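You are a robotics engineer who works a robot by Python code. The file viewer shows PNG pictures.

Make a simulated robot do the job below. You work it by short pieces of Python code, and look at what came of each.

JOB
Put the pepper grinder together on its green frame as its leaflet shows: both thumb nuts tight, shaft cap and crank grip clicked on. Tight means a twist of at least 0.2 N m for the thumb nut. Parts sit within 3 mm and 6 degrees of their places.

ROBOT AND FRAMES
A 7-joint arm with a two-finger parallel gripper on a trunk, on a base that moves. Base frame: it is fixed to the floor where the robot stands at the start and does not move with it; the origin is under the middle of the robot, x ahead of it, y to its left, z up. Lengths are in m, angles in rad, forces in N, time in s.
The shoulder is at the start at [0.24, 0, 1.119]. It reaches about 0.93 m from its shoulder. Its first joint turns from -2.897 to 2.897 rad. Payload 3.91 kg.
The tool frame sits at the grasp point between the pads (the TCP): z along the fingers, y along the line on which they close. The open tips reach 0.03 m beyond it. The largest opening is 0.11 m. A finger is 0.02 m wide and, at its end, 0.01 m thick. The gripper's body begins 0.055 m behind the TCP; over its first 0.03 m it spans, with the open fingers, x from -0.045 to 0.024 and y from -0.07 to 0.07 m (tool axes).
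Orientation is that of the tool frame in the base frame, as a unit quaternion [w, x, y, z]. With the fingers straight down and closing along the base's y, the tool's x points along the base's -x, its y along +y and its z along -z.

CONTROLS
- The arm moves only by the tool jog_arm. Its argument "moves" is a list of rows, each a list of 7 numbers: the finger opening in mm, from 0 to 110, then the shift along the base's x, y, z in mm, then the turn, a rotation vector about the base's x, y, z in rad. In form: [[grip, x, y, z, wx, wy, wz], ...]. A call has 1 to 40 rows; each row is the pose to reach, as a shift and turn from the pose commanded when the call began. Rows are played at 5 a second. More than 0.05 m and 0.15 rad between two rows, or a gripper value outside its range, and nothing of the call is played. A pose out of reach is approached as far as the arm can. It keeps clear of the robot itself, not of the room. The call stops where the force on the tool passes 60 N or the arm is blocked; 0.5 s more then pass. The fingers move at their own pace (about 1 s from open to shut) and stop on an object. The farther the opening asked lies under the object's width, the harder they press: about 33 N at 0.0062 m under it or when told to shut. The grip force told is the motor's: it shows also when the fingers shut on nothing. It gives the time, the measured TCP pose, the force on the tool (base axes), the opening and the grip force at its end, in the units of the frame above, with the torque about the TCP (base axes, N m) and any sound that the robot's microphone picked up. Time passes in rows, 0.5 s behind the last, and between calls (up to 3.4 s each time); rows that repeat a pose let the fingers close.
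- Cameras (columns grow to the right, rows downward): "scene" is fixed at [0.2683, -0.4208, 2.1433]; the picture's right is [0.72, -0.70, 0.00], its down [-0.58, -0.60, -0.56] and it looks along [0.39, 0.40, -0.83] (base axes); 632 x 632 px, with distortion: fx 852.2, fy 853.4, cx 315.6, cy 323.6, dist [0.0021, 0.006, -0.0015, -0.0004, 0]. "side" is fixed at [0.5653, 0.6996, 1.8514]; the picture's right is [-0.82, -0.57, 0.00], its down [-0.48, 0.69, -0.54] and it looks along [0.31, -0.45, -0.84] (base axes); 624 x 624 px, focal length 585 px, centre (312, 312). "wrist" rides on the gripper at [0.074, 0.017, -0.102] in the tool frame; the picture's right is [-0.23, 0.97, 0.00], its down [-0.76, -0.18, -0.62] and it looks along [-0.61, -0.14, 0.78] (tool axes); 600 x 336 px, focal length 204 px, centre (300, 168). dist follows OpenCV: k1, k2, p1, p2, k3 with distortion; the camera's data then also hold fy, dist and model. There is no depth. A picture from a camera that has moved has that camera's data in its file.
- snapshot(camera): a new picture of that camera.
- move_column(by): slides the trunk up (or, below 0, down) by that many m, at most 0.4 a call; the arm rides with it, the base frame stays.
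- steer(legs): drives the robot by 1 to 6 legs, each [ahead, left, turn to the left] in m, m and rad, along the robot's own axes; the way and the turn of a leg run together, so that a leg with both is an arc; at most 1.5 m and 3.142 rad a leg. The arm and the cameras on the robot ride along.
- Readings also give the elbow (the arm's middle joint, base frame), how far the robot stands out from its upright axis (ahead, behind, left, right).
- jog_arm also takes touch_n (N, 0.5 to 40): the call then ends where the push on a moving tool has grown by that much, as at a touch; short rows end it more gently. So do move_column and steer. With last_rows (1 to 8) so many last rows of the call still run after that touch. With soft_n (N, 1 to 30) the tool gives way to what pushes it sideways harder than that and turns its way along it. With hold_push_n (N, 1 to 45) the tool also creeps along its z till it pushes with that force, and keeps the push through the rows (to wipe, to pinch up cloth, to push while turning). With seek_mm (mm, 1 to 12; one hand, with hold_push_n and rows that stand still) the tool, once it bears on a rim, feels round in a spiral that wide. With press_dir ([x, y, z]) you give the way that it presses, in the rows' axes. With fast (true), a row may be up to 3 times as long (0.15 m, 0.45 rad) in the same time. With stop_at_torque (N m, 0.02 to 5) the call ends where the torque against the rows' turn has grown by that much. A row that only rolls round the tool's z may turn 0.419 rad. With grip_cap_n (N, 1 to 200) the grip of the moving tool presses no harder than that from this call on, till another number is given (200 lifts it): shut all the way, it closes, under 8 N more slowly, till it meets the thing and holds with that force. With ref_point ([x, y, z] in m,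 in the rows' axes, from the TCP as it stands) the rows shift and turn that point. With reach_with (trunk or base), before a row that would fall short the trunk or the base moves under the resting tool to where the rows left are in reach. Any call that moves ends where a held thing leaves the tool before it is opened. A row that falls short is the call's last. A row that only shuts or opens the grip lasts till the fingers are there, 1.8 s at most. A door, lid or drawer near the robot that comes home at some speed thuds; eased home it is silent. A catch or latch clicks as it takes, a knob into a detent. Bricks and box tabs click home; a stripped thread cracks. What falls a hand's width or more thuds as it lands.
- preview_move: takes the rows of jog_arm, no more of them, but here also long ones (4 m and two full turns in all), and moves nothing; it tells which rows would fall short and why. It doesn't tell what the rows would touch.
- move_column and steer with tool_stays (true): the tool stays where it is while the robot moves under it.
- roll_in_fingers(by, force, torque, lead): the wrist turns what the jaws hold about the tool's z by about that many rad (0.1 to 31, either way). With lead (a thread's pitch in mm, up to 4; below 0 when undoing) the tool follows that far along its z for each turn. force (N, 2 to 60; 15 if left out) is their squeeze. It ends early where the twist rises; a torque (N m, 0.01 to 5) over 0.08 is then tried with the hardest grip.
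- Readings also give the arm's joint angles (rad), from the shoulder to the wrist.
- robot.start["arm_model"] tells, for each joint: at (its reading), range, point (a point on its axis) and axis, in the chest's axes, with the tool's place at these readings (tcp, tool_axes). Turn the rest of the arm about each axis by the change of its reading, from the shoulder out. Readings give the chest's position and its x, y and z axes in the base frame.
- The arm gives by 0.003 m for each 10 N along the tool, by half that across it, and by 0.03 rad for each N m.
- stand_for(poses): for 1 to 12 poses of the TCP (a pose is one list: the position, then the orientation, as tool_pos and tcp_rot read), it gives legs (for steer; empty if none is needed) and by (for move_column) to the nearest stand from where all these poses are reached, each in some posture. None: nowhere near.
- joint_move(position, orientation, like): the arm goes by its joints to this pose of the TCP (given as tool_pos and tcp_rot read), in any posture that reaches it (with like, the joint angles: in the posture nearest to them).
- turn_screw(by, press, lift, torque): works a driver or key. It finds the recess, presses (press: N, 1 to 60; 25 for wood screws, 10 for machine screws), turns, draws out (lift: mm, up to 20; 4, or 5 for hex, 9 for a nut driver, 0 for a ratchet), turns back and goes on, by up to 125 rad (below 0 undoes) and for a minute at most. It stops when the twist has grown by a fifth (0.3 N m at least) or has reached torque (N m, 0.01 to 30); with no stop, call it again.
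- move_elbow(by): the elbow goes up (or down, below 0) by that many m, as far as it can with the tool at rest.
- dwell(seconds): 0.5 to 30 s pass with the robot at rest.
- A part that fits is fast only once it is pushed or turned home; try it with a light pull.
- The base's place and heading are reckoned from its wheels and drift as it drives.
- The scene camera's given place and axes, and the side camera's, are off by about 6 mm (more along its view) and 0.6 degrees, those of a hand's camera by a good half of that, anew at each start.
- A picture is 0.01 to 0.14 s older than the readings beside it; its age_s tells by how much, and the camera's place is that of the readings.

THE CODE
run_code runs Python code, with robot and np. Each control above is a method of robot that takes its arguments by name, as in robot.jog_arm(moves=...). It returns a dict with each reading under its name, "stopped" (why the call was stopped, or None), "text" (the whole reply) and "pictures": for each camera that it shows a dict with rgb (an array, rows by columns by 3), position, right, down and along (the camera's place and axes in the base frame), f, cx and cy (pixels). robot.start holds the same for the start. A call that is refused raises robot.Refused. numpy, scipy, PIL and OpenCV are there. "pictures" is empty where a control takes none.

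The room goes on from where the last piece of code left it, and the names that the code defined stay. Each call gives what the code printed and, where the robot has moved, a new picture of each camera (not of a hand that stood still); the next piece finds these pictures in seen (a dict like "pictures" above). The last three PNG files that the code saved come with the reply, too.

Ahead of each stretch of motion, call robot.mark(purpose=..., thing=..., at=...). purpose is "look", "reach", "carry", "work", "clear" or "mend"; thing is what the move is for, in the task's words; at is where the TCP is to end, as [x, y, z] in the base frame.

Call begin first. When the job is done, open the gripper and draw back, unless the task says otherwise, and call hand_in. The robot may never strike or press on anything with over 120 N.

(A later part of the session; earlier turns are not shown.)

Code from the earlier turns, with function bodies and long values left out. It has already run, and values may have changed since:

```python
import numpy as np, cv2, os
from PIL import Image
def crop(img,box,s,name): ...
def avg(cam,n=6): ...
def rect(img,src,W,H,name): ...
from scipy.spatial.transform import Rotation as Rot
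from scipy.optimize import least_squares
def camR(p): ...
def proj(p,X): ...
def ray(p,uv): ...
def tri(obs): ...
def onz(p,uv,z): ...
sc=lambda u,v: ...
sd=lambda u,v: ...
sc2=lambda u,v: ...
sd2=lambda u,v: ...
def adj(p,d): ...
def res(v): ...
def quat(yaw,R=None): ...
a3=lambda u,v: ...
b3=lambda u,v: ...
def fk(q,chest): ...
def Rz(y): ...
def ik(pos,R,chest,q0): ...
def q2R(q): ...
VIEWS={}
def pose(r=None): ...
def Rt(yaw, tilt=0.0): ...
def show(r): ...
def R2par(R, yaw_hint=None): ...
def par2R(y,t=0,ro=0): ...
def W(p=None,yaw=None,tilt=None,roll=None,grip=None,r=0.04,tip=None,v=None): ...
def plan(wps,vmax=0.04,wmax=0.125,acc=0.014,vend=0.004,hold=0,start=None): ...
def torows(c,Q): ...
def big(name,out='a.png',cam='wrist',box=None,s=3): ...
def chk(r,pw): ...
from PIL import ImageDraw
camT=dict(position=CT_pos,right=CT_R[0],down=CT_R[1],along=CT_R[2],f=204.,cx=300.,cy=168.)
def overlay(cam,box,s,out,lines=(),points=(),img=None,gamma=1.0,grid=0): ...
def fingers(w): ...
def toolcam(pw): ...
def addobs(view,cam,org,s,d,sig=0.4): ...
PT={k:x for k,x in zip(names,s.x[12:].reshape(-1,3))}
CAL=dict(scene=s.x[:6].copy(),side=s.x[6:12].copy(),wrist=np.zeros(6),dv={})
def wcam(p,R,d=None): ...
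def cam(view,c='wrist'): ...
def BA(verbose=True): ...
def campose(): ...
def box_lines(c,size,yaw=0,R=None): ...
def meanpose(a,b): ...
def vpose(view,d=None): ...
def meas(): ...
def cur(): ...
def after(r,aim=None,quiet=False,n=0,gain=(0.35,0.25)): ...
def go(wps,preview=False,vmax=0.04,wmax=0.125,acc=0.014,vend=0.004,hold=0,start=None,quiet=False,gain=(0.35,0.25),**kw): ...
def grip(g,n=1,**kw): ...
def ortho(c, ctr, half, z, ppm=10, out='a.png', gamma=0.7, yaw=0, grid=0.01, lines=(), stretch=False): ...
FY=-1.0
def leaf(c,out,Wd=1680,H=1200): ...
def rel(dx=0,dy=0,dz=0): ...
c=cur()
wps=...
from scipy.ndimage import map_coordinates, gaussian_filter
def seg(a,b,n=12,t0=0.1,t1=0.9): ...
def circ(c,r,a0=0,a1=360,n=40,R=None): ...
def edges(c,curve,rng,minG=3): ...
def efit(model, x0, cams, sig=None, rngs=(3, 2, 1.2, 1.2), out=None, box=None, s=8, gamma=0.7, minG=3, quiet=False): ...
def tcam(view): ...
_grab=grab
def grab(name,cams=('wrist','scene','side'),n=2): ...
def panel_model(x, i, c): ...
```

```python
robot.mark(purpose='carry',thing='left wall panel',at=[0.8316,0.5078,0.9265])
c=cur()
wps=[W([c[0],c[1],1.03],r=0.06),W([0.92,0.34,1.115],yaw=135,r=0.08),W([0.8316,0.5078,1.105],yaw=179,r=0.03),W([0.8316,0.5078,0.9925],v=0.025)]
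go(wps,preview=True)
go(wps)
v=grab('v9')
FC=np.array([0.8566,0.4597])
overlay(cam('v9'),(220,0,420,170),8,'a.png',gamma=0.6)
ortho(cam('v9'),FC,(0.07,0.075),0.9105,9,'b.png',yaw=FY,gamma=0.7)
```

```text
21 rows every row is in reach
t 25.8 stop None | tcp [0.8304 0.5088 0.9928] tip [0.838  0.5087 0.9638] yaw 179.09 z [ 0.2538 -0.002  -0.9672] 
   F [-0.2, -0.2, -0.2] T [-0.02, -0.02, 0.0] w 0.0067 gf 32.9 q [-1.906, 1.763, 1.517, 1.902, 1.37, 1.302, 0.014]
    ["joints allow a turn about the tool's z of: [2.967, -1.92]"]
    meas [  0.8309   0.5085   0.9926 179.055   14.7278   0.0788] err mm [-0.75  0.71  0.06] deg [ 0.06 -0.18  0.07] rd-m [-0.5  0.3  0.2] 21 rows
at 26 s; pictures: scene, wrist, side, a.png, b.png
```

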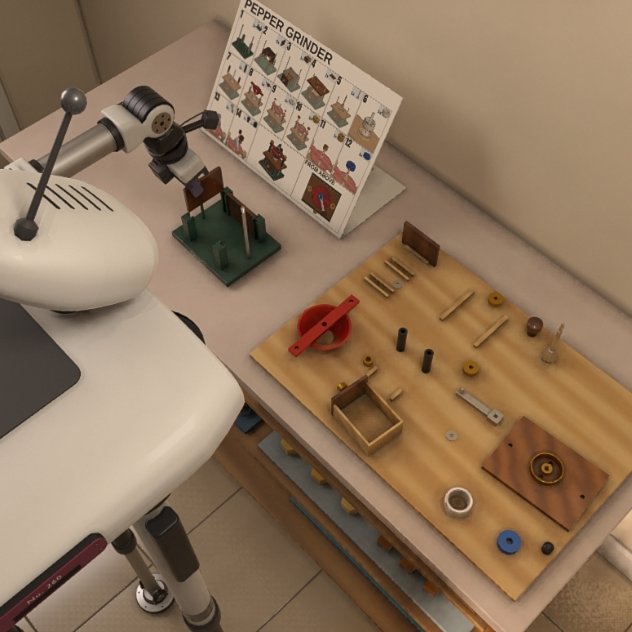

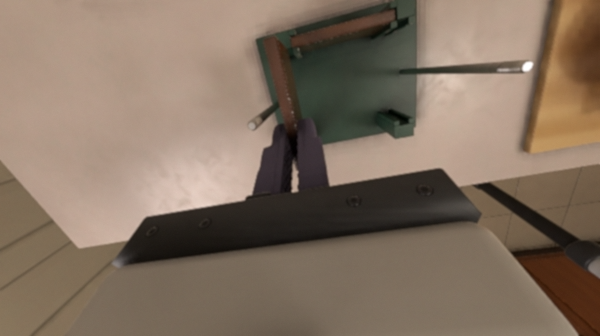

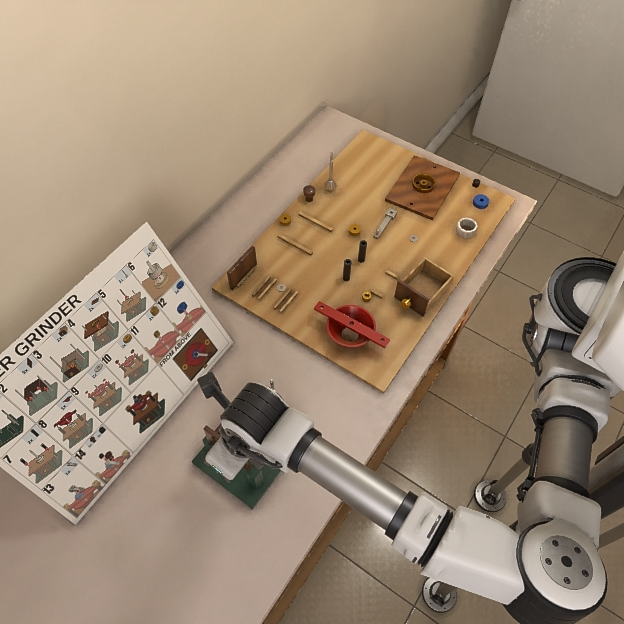

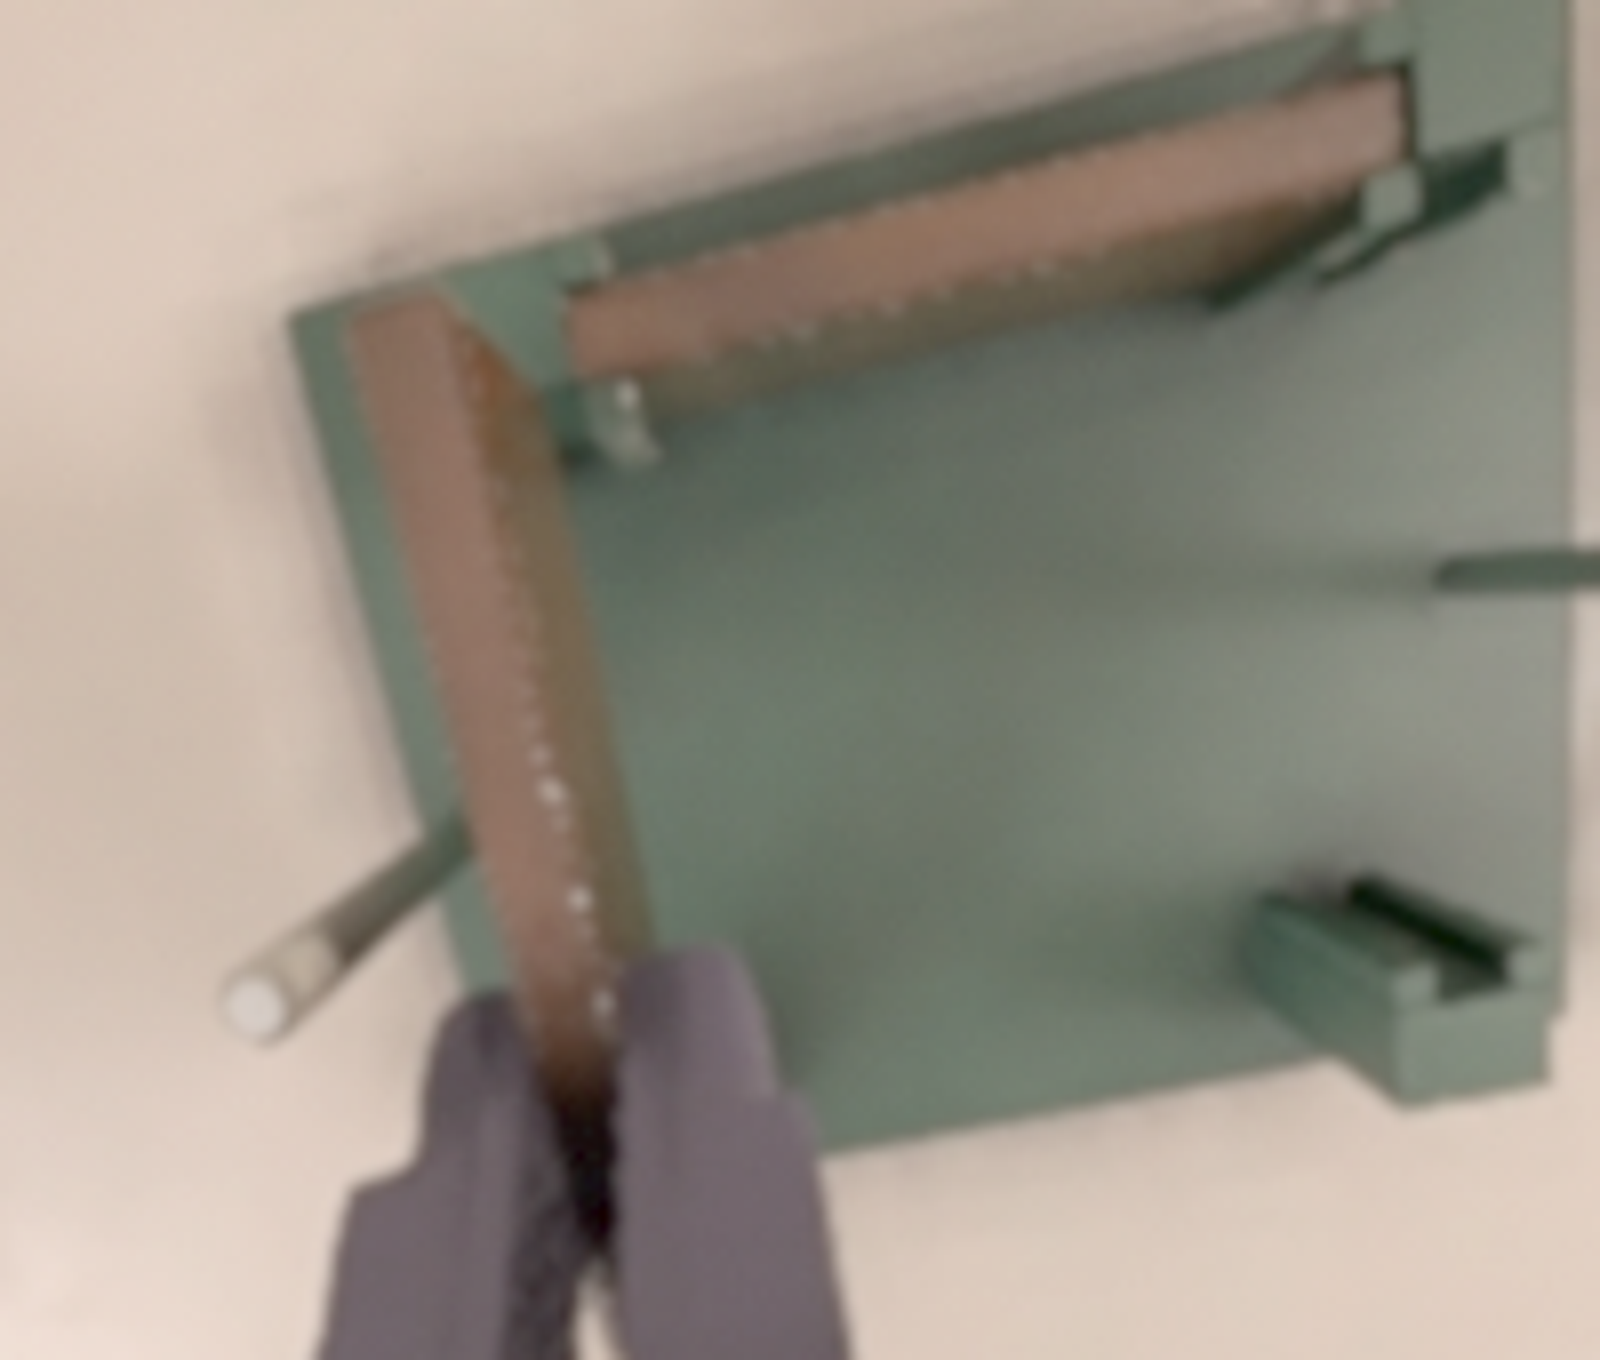

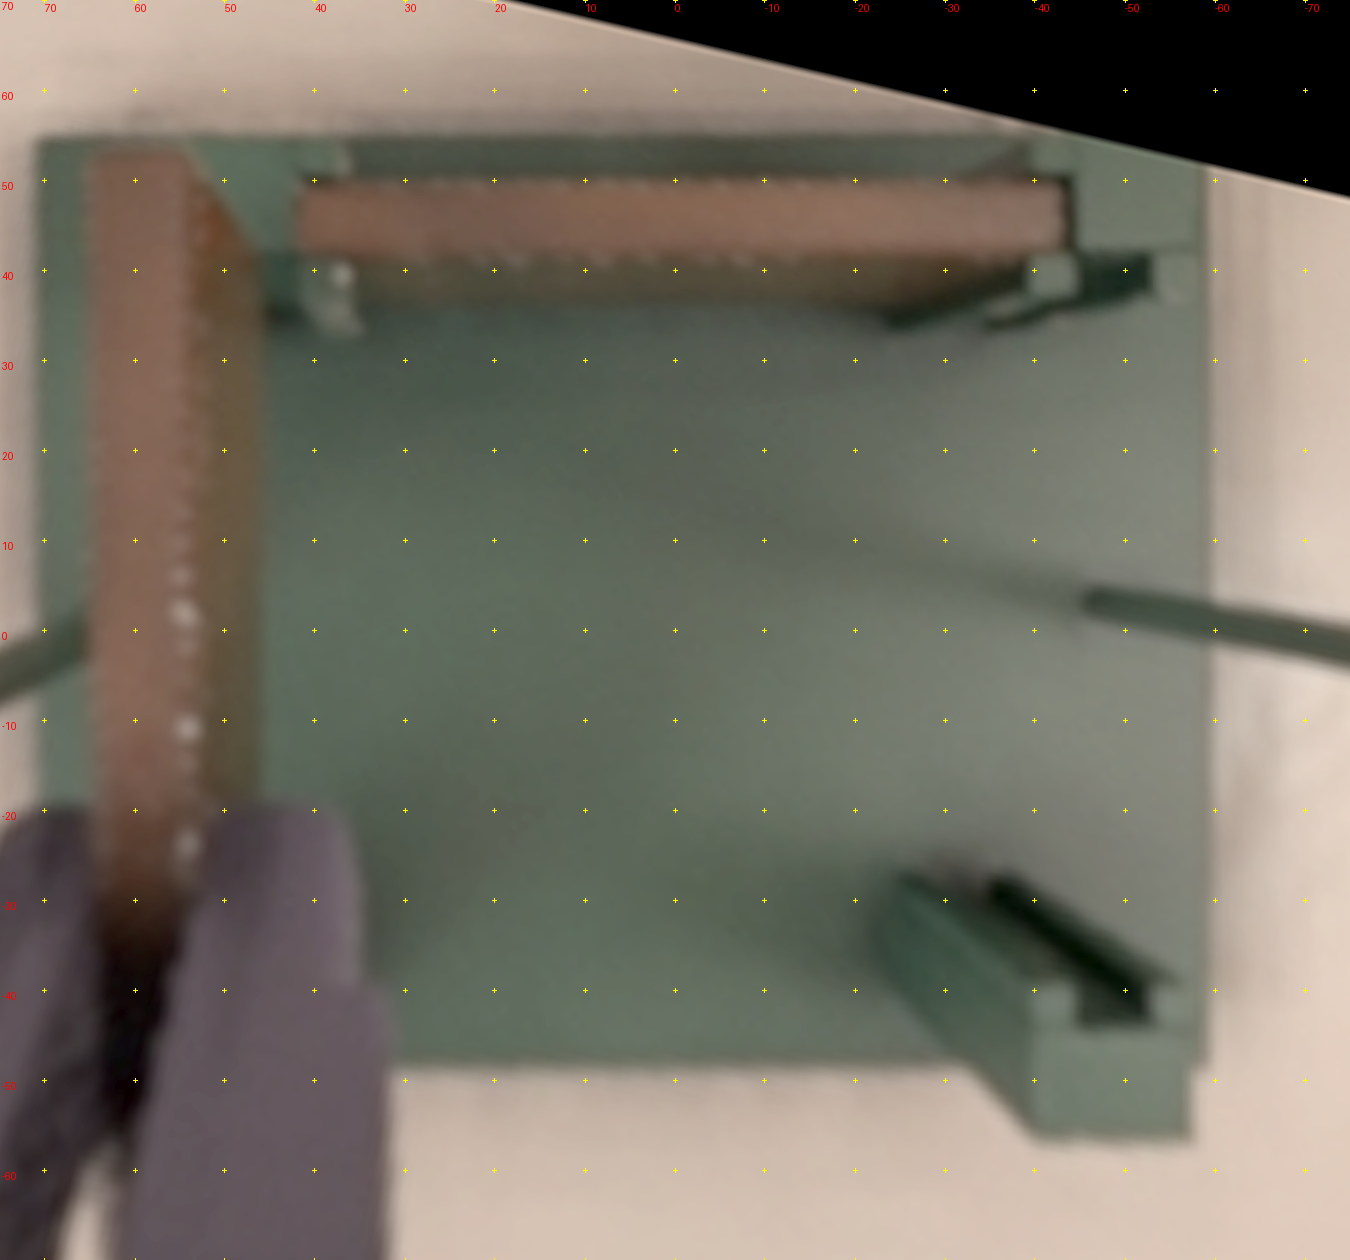

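```python
go([W(rel(0.1,-2.2,-1.5),r=0.001),W(rel(0.1,-2.2,-70))],vmax=0.005,vend=0.003,touch_n=5)
v=grab('v10')
```

```text
t 29.6 stop stopped in row 15: the force on the tool changed by as much as was asked; the commanded pose now lies on the row's line, as far along as the tool got | tcp [0.831  0.5054 0.9264] tip [0.8387 0.5053 0.8974] yaw 179.08 z [ 0.2557 -0.004  -0.9667] 
   F [-0.6, 0.4, 0.5] T [0.0, -0.03, 0.02] w 0.0067 gf 32.9 q [-1.899, 1.688, 1.635, 1.929, 1.487, 1.213, -0.009]
    ["joints allow a turn about the tool's z of: [2.967, -2.967]", "stopped in row 15: the force on the tool changed by as much as was asked; the commanded pose now lies on the row's line, as far along as the tool got"]
    meas [  0.8312   0.5058   0.9262 179.0794  14.7921   0.0334] err mm [-0.23 -0.03  3.69] deg [ 0.07 -0.07  0.01] rd-m [-0.2 -0.4  0.2] 15 rows
at 30 s; pictures: scene, wrist, side
```

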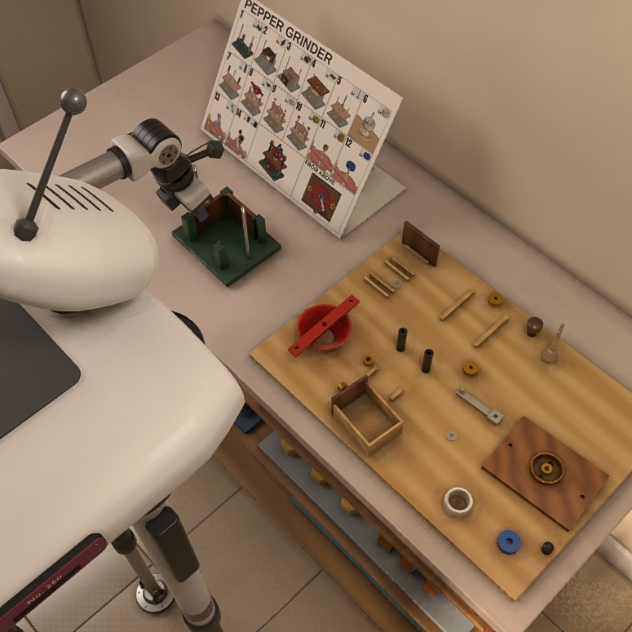

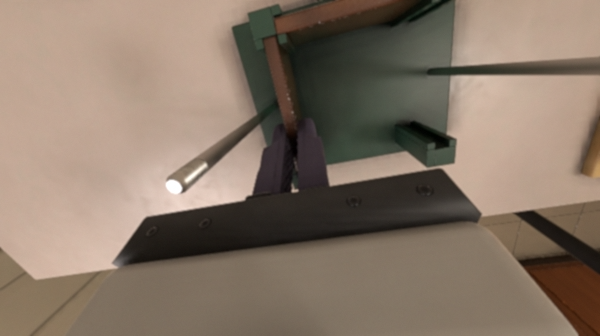

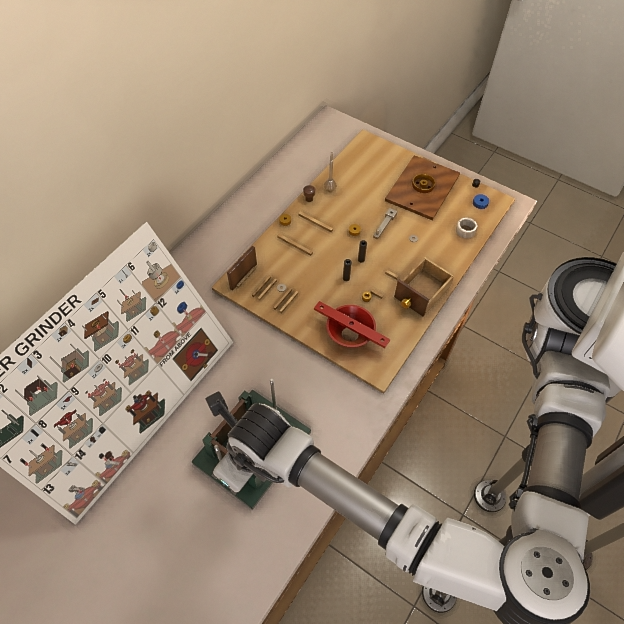

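```python
robot.mark(purpose='clear',thing='left wall panel',at=[0.829,0.505,1.06])
grip(17)
robot.mark(purpose='reach',thing='third wall panel',at=[1.098,0.202,0.922])
c=cur()
wps=[W([c[0]-0.002,c[1],1.075],r=0.03),W([0.93,0.33,1.08],r=0.08,yaw=135,grip=22),W(tip=[1.098,0.1945,0.975],yaw=90.3,tilt=15,roll=0,r=0.045),W(tip=[1.098,0.1945,0.893],v=0.025)]
go(wps,preview=True)
go(wps)
v=grab('v11')
overlay(cam('v11'),(150,0,450,220),5,'a.png',sum([box_lines([x,0.176,0.8765],[0.007,0.084,0.061]) for x in (1.098,)],[]),[PT['washer2']],gamma=0.7)
```

```text
t 30.3 stop None | tcp [0.831  0.5054 0.9263] tip [0.8387 0.5053 0.8973] yaw 179.08 z [ 0.2557 -0.004  -0.9667] 
   F [1.0, 0.5, -0.1] T [-0.02, 0.01, -0.01] w 0.0166 gf 0.1 q [-1.899, 1.688, 1.635, 1.93, 1.487, 1.211, -0.009]
    ['mean force: [0.22, 0.17, 0.32]', "joints allow a turn about the tool's z of: [2.967, -2.967]"]
    meas [  0.8312   0.5058   0.9262 179.0822  14.795    0.0239] err mm [ 0.01 -0.02 -0.06] deg [ 0.    0.   -0.01] rd-m [-0.2 -0.4  0.1] 0 rows
21 rows every row is in reach
t 35.0 stop None | tcp [1.0993 0.2022 0.9213] tip [1.0993 0.1944 0.8923] yaw 90.48 z [ 0.0011 -0.2607 -0.9654] 
   F [0.5, 1.1, 0.3] T [-0.03, 0.02, 0.01] w 0.0218 gf 0.1 q [-0.874, 1.58, 1.576, 1.33, 1.323, 1.45, 1.121]
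    ["joints allow a turn about the tool's z of: [1.745, -4.538]"]
    meas [ 1.0989  0.2022  0.9217 90.4734 15.1789 -0.0663] err mm [ 0.91 -0.06 -0.28] deg [ 0.17  0.18 -0.07] rd-m [ 0.4 -0.  -0.4] 21 rows
at 35 s; pictures: scene, wrist, side, a.png
```

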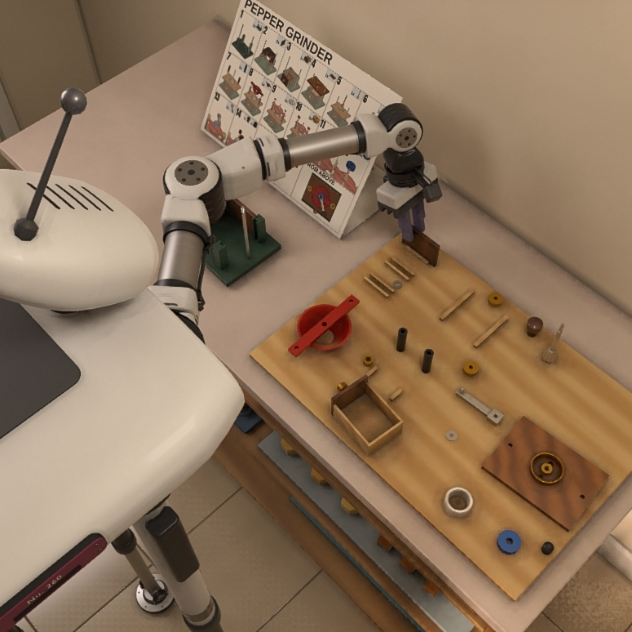

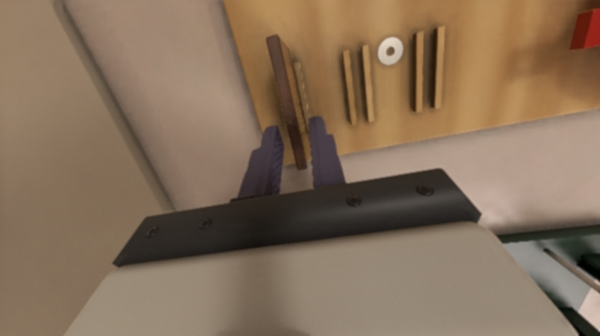

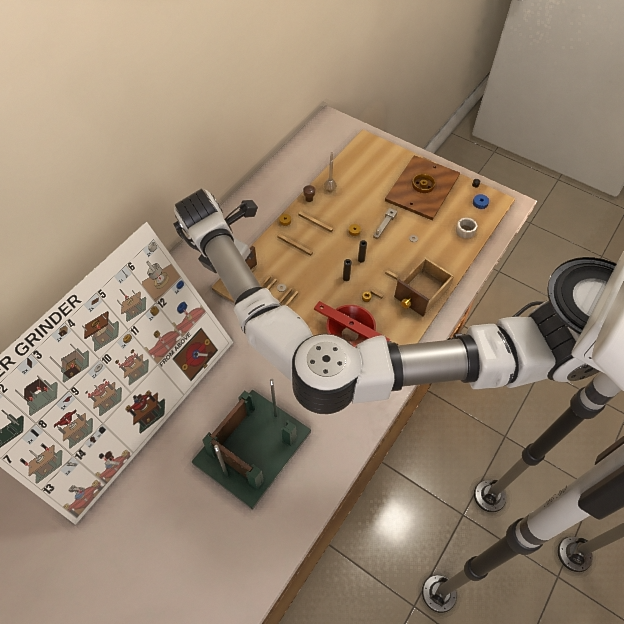

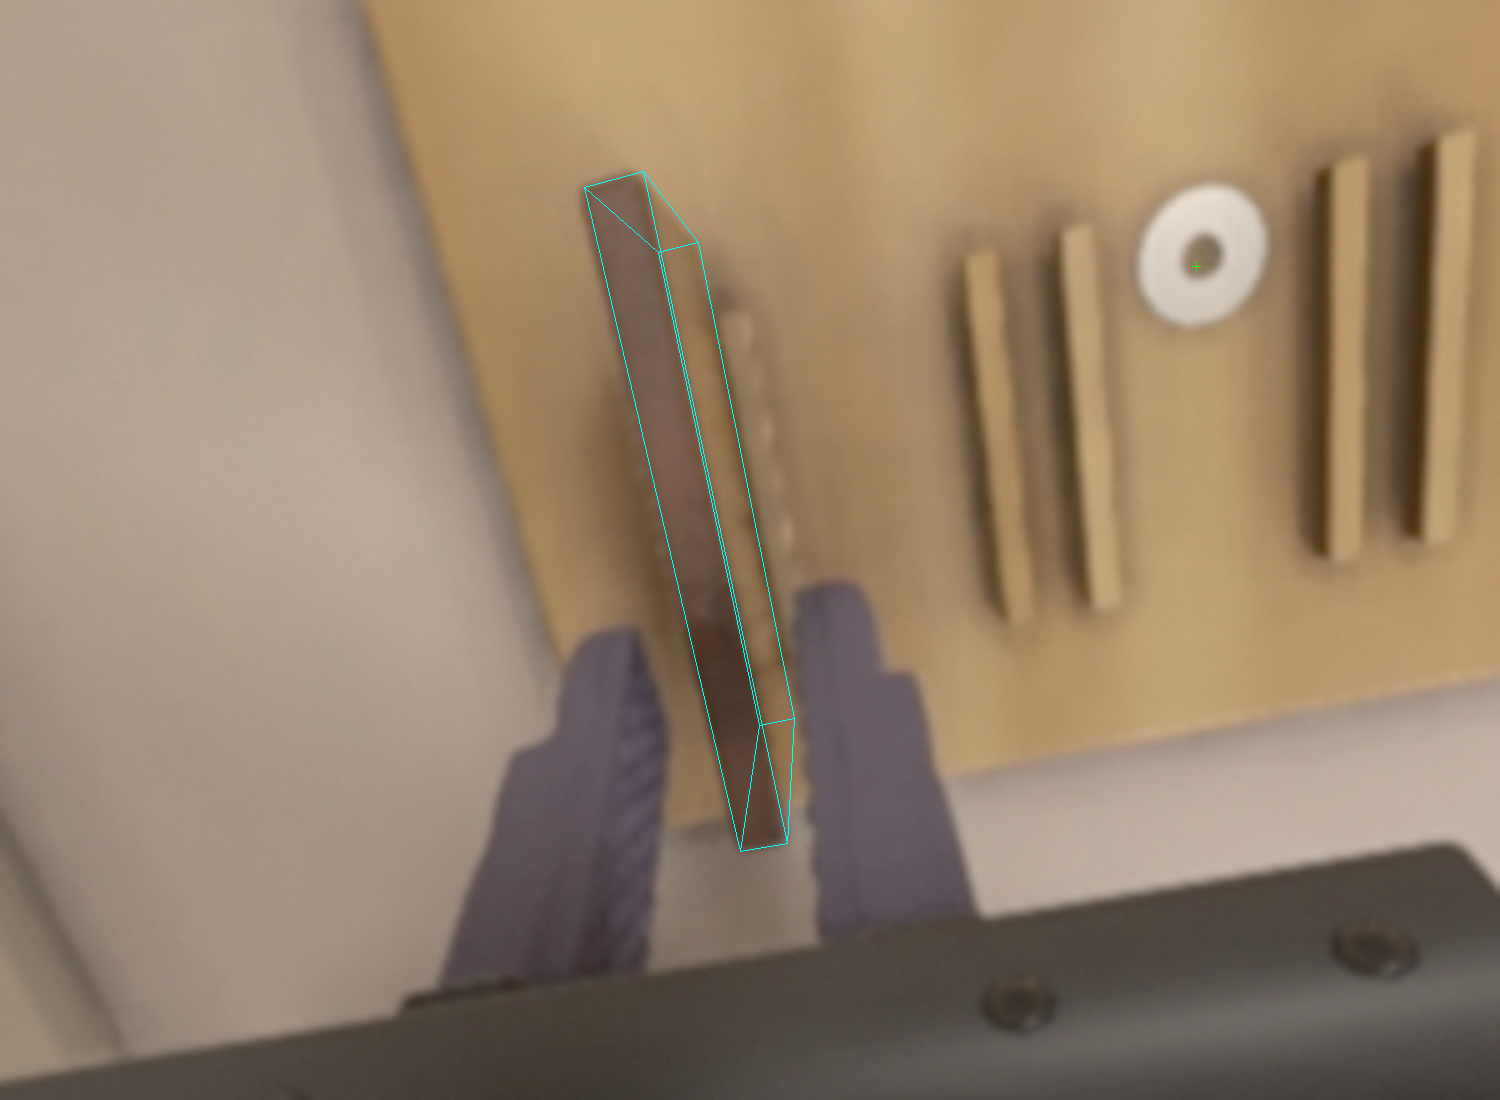

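```python
grip(0)
v=grab('v12')
robot.mark(purpose='carry',thing='right wall panel',at=[0.829,0.4106,0.9262])
c=cur()
wps=[W([c[0],c[1],1.03],r=0.06),W([0.93,0.30,1.115],yaw=135,r=0.08),W([0.8291,0.4106,1.11],yaw=179,r=0.025),W([0.8291,0.4106,0.9925],v=0.025)]
go(wps)
v=grab('v13')
FC=np.array([0.8554,0.4585])
overlay(cam('v13'),(160,0,400,190),7,'a.png',gamma=0.6)
ortho(cam('v13'),FC,(0.07,0.075),0.9105,9,'b.png',yaw=FY,gamma=0.7)
```

```text
t 35.7 stop None | tcp [1.0992 0.2022 0.9212] tip [1.0992 0.1944 0.8922] yaw 90.48 z [ 0.0011 -0.2607 -0.9654] 
   F [-0.1, -0.7, 0.2] T [0.04, 0.0, -0.01] w 0.007 gf 32.6 q [-0.874, 1.58, 1.576, 1.33, 1.323, 1.45, 1.121]
    ['mean force: [-0.06, -0.01, -0.01]', "joints allow a turn about the tool's z of: [1.745, -4.538]"]
    meas [ 1.0988  0.2022  0.9216 90.4686 15.1752 -0.0686] err mm [ 0.49 -0.03 -0.28] deg [ 0.13  0.13 -0.05] rd-m [ 0.4 -0.  -0.4] 0 rows
t 40.4 stop None | tcp [0.8293 0.4115 0.9922] tip [0.837  0.4114 0.9632] yaw 178.85 z [ 0.2557 -0.0046 -0.9667] 
   F [0.0, -0.9, -0.4] T [-0.02, -0.01, -0.04] w 0.007 gf 32.7 q [-1.904, 1.761, 1.463, 2.162, 1.421, 1.3, -0.26]
    ["joints allow a turn about the tool's z of: [3.142, -2.443]"]
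    meas [  0.8287   0.4117   0.9923 178.8031  14.8616   0.0356] err mm [-0.4   1.07 -0.15] deg [-0.2  -0.22  0.07] rd-m [ 0.6 -0.2 -0.1] 21 rows
at 40 s; pictures: scene, wrist, side, a.png, b.png
```

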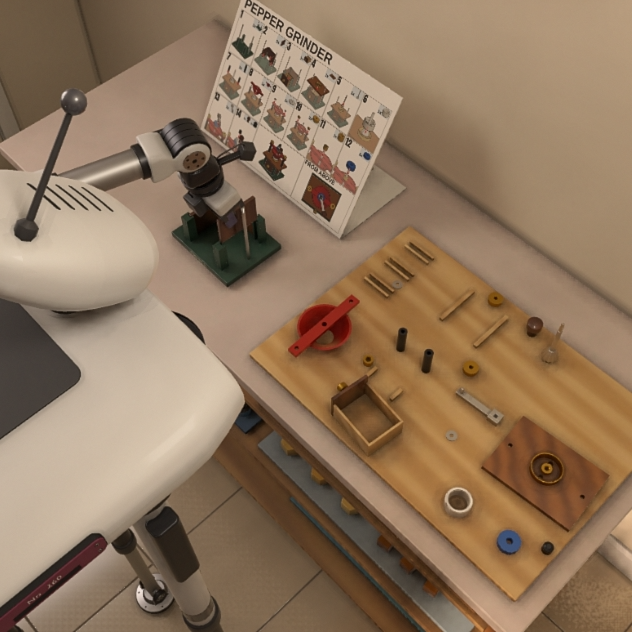

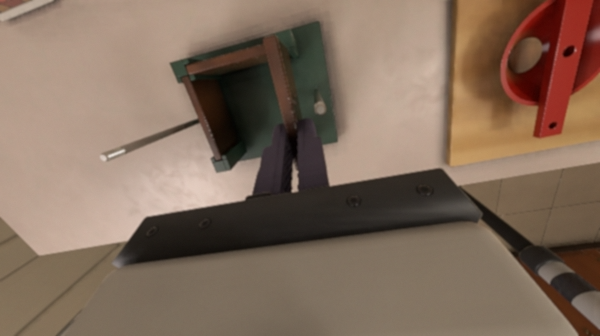

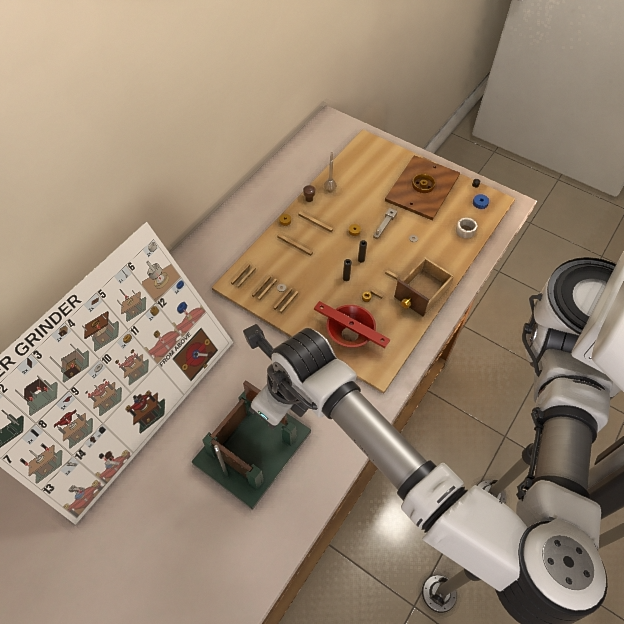

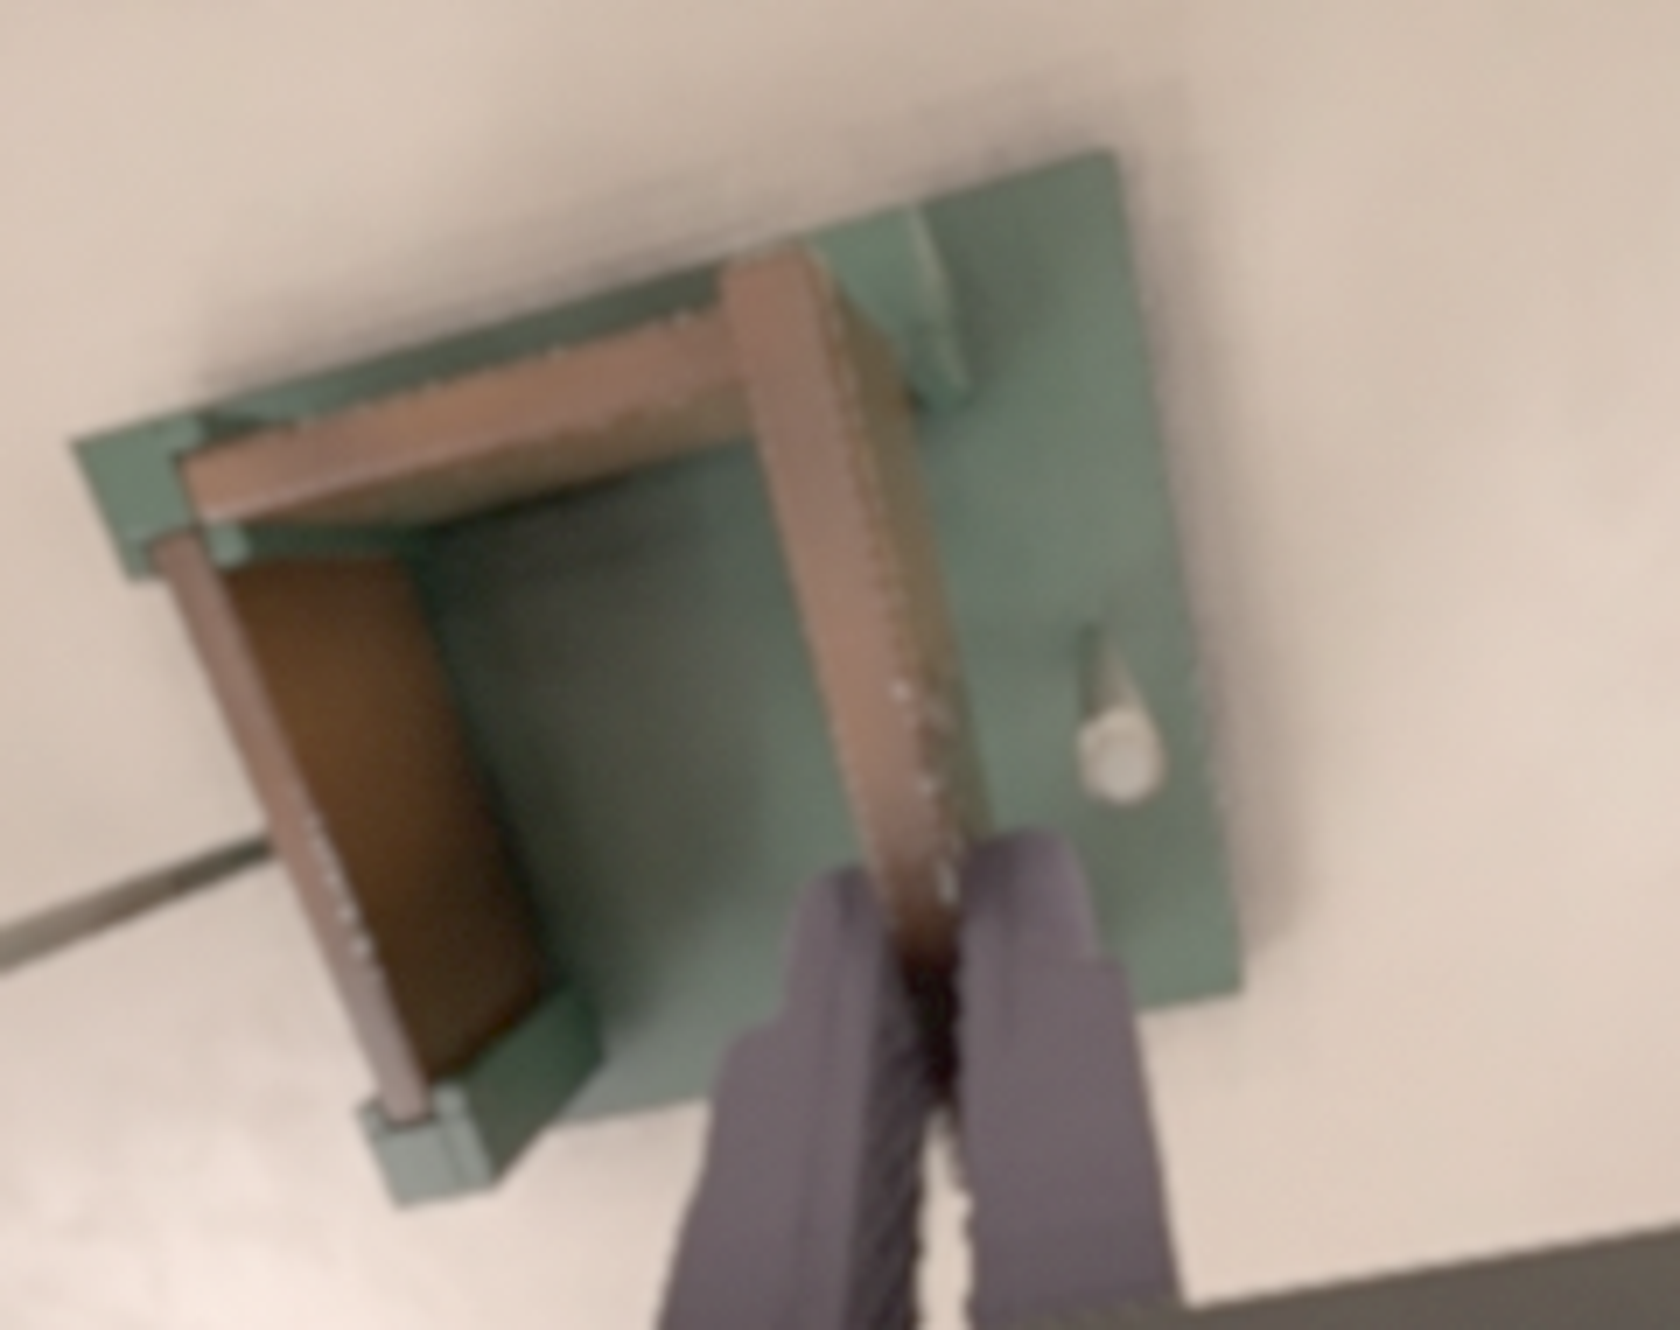

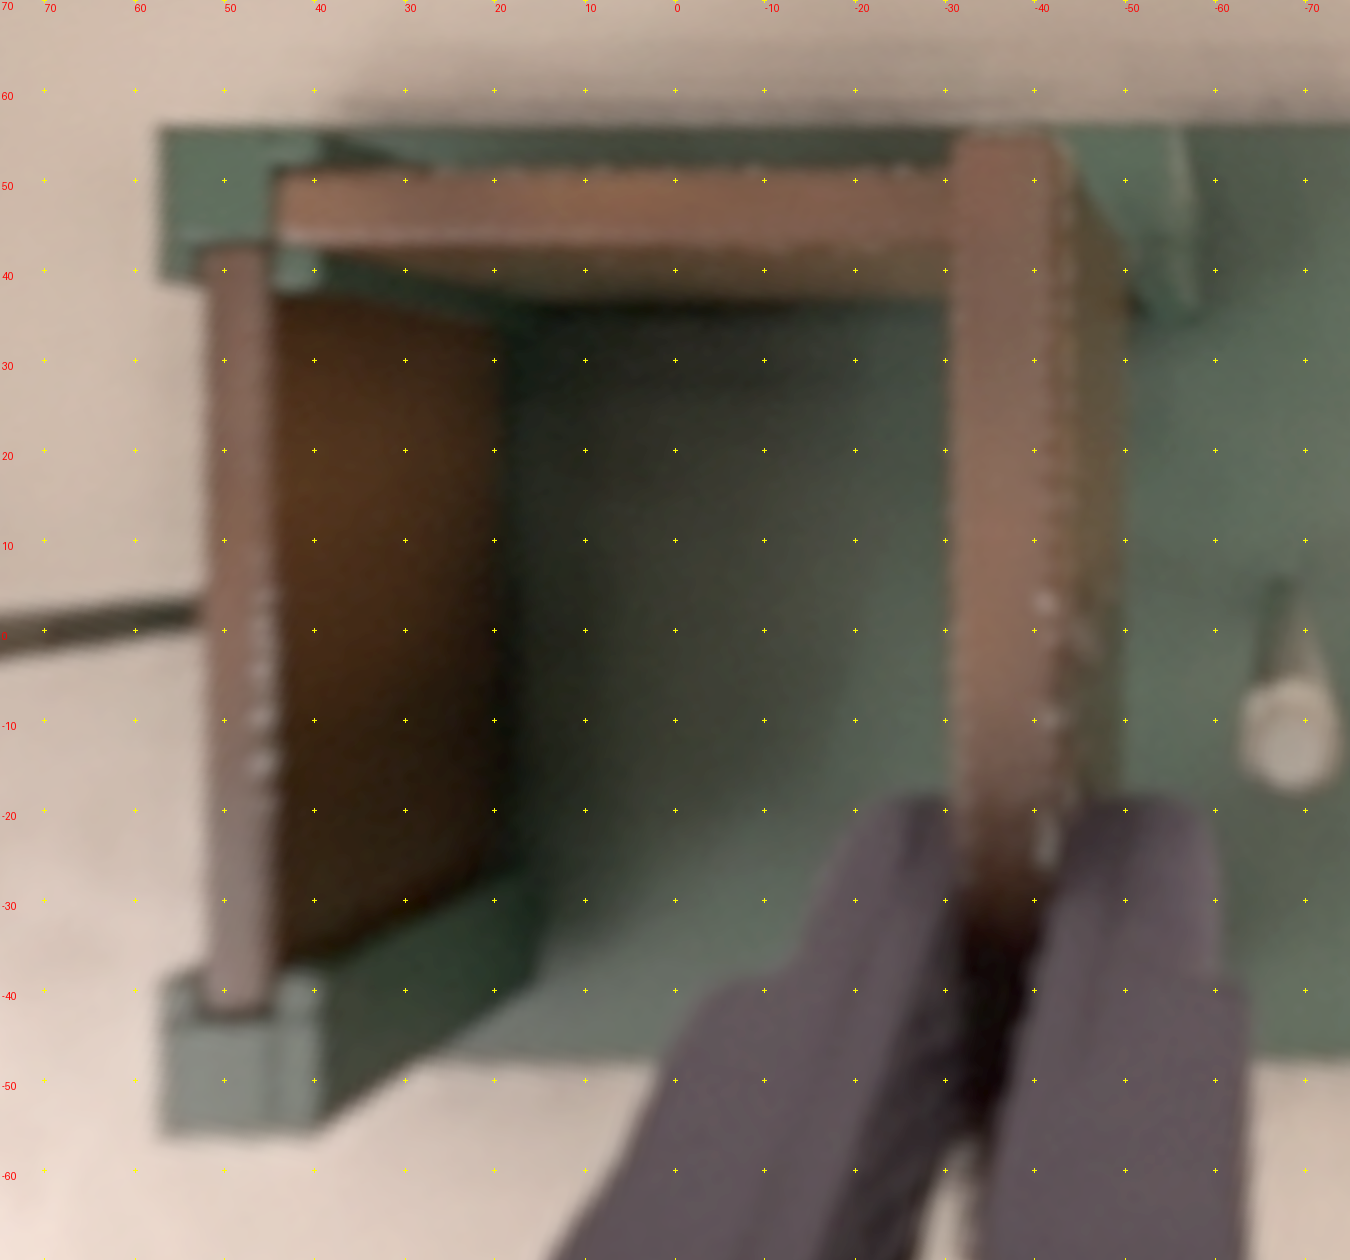

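```python
c=cur()
go([W(rel(0,0.2,-2),yaw=c[3]+0.25,r=0.001),W(rel(0,0.2,-70))],vmax=0.005,vend=0.003,touch_n=5)
v=grab('v14')
```

```text
t 44.1 stop stopped in row 15: the force on the tool changed by as much as was asked; the commanded pose now lies on the row's line, as far along as the tool got | tcp [0.8285 0.4118 0.926 ] tip [0.8364 0.4118 0.897 ] yaw 179.43 z [ 0.2617 -0.0013 -0.9651] 
   F [-0.1, -0.1, 0.7] T [-0.01, -0.02, 0.02] w 0.007 gf 33.4 q [-1.892, 1.689, 1.613, 2.185, 1.574, 1.215, -0.297]
    ["joints allow a turn about the tool's z of: [3.142, -2.618]", "stopped in row 15: the force on the tool changed by as much as was asked; the commanded pose now lies on the row's line, as far along as the tool got"]
    meas [  0.8282   0.4113   0.9262 179.3908  15.1087   0.0492] err mm [-0.76  0.14  3.74] deg [0.19 0.09 0.06] rd-m [ 0.3  0.5 -0.2] 15 rows
at 44 s; pictures: scene, wrist, side
```

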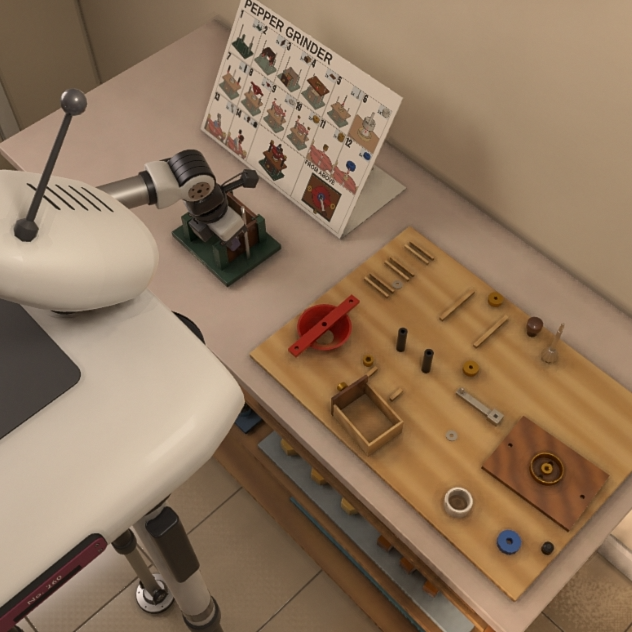

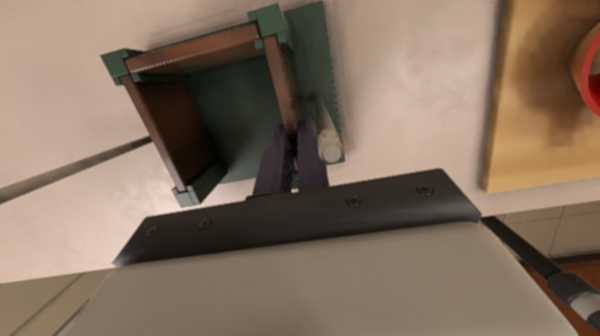

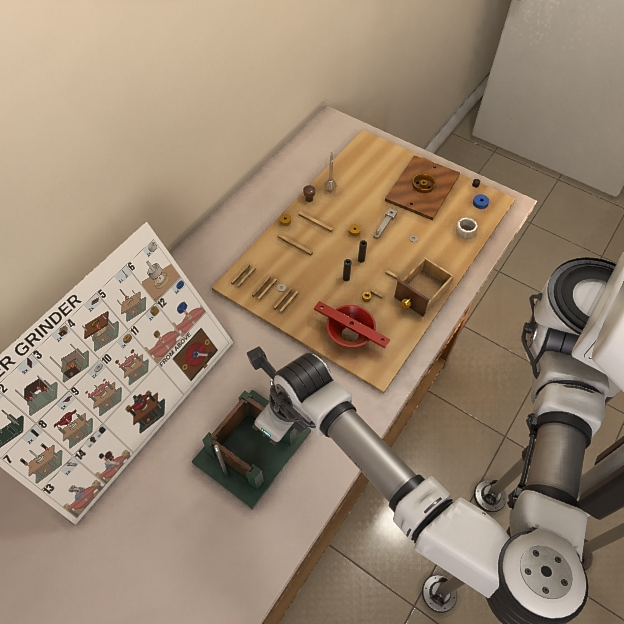

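```python
def gmask(view):
    # True where the gripper hides the scene
    w=VIEWS[view]['w']; m=np.zeros((336,600),np.uint8); c=adj(camT,CAL['wrist'])
    cv2.fillPoly(m,[np.int32([[60,336],[110,262],[143,213],[440,165],[484,212],[580,336]])],1)
    for sg in (1,-1):
        for (z1,th) in ((0.031,0.011),(0.012,0.017)):
            P=[[x,sg*(w/2+y),z] for x in(-.011,.011) for y in(-0.001,th) for z in(-0.05,z1)]
            cv2.fillConvexPoly(m,cv2.convexHull(np.int32(proj(c,P))),1)
    return cv2.dilate(m,np.ones((5,5),np.uint8))>0
FN=['cx','cy','yaw','zp','zt','o','i','px','py','ry','rr','zr','b']
FP=np.array([855.8,459.0,-1.0,850.5,910.5,56.2,39.0,67,84,68,3,998,43.2])
def fw(F,P): return np.array(P,float)/1000@Rz(np.radians(F[2])).T+[F[0]/1000,F[1]/1000,0]
def rodsil(c,ctr,r,z0,z1,n=14):
    d=np.array(ctr[:2])-c['position'][:2]; L=np.linalg.norm(d); d=d/L; nrm=np.array([-d[1],d[0]]); s=min(r/L,0.99); cs=np.sqrt(1-s*s)
    return [seg([*(ctr[:2]+r*(sg*nrm*cs-d*s)),z0],[*(ctr[:2]+r*(sg*nrm*cs-d*s)),z1],n,0,1) for sg in(1,-1)]
def frame_curves(F,c):
    cx,cy,yaw,zp,zt,o,i,px,py,ry,rr,zr,b=F; L=[]
    for sg in(1,-1):
        L.append(fw(F,seg([sg*px,-py,zp],[sg*px,py,zp],24,.04,.96))); L.append(fw(F,seg([-px,sg*py,zp],[px,sg*py,zp],20,.04,.96)))
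    for sx in(1,-1):
        for sy in(1,-1):
            L.append(fw(F,seg([sx*o,sy*i,zt],[sx*o,sy*o,zt],5,.2,.8))); L.append(fw(F,seg([sx*i,sy*o,zt],[sx*o,sy*o,zt],5,.2,.8)))
    for sy in(1,-1): L.append(fw(F,seg([-o,sy*i,zt],[-i,sy*i,zt],5,.2,.8)))
    for sy in(1,-1):
        ctr=fw(F,[0,sy*ry,0]); L+=rodsil(c,ctr,rr/1000,0.865,0.985,24)
    return L
def occluded(c,P,boxes,F):
    o=c['position']; Rf=Rz(np.radians(F[2])); ol=(o-[F[0]/1000,F[1]/1000,0])@Rf*1000; Pl=(P-[F[0]/1000,F[1]/1000,0])@Rf*1000
    d=Pl-ol; occ=np.zeros(len(P),bool)
    for lo_,hi_ in boxes:
        t1=(np.array(lo_)-ol)/d;t2=(np.array(hi_)-ol)/d
        tn=np.minimum(t1,t2).max(1);tf=np.maximum(t1,t2).min(1); occ|=(tn<tf)&(tn<0.965)&(tf>0)
    return occ
posts=[([min(sx*37,sx*58),min(sy*37,sy*58),850],[max(sx*37,sx*58),max(sy*37,sy*58),911]) for sx in(1,-1) for sy in(1,-1)]
wB=lambda z:([42,-44,z],[53,44,z+61]); wL=lambda z:([-44,42,z],[44,54,z+61]); wR=lambda z:([-44,-53,z],[44,-41,z+61])
rods=[([-4.5,sy*68-4.5,850],[4.5,sy*68+4.5,999]) for sy in(1,-1)]
FV={'v4':[wB(956)],'v5':[wB(915)],'v6':[wB(850)],'v9':[wB(850),wL(916)],'v10':[wB(850),wL(850)],'v13':[wB(850),wL(850),wR(916)],'v14':[wB(850),wL(850),wR(850)]}
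def frame_edges(view,F,rng):
    c=cam(view); m=gmask(view); out=[]; cl=(c['position']-[F[0]/1000,F[1]/1000,0])@Rz(np.radians(F[2]))*1000
    for j,cv in enumerate(frame_curves(F,c)):
        e,n,w=edges(c,cv,rng,5); uv=np.clip(proj(c,cv),0,[599,335]).astype(int)
        w=w*~m[uv[:,1],uv[:,0]]*~occluded(c,cv,posts+FV[view]+(rods if j<14 else []),F)
        if j<4:
            sg=1 if j<2 else -1; ax=j%2
            if sg*cl[ax]>F[7+ax]-3: w=w*0
        out.append((e,n,w))
    return out
addobs('v7','wrist',(150,0),5,dict(washer2=(854.5,338)),0.3); addobs('v11','wrist',(150,0),5,dict(washer2=(1202,255)),0.3)
addobs('v9','wrist',(220,0),8,dict(rodL=(254,1010))); addobs('v13','wrist',(160,0),7,dict(rodR=(1123,767)))
ims=[]
for vn in ['v9','v10','v13','v14']:
    c=cam(vn); I=overlay(c,(0,0,600,230),2,None,frame_curves(FP,c),[fw(FP,[0,68,998]),fw(FP,[0,-68,998])],gamma=0.7); ims.append(np.array(I))
Image.fromarray(np.vstack(ims)).save('a.png')
```

```text
at 44 s; pictures: a.png
```

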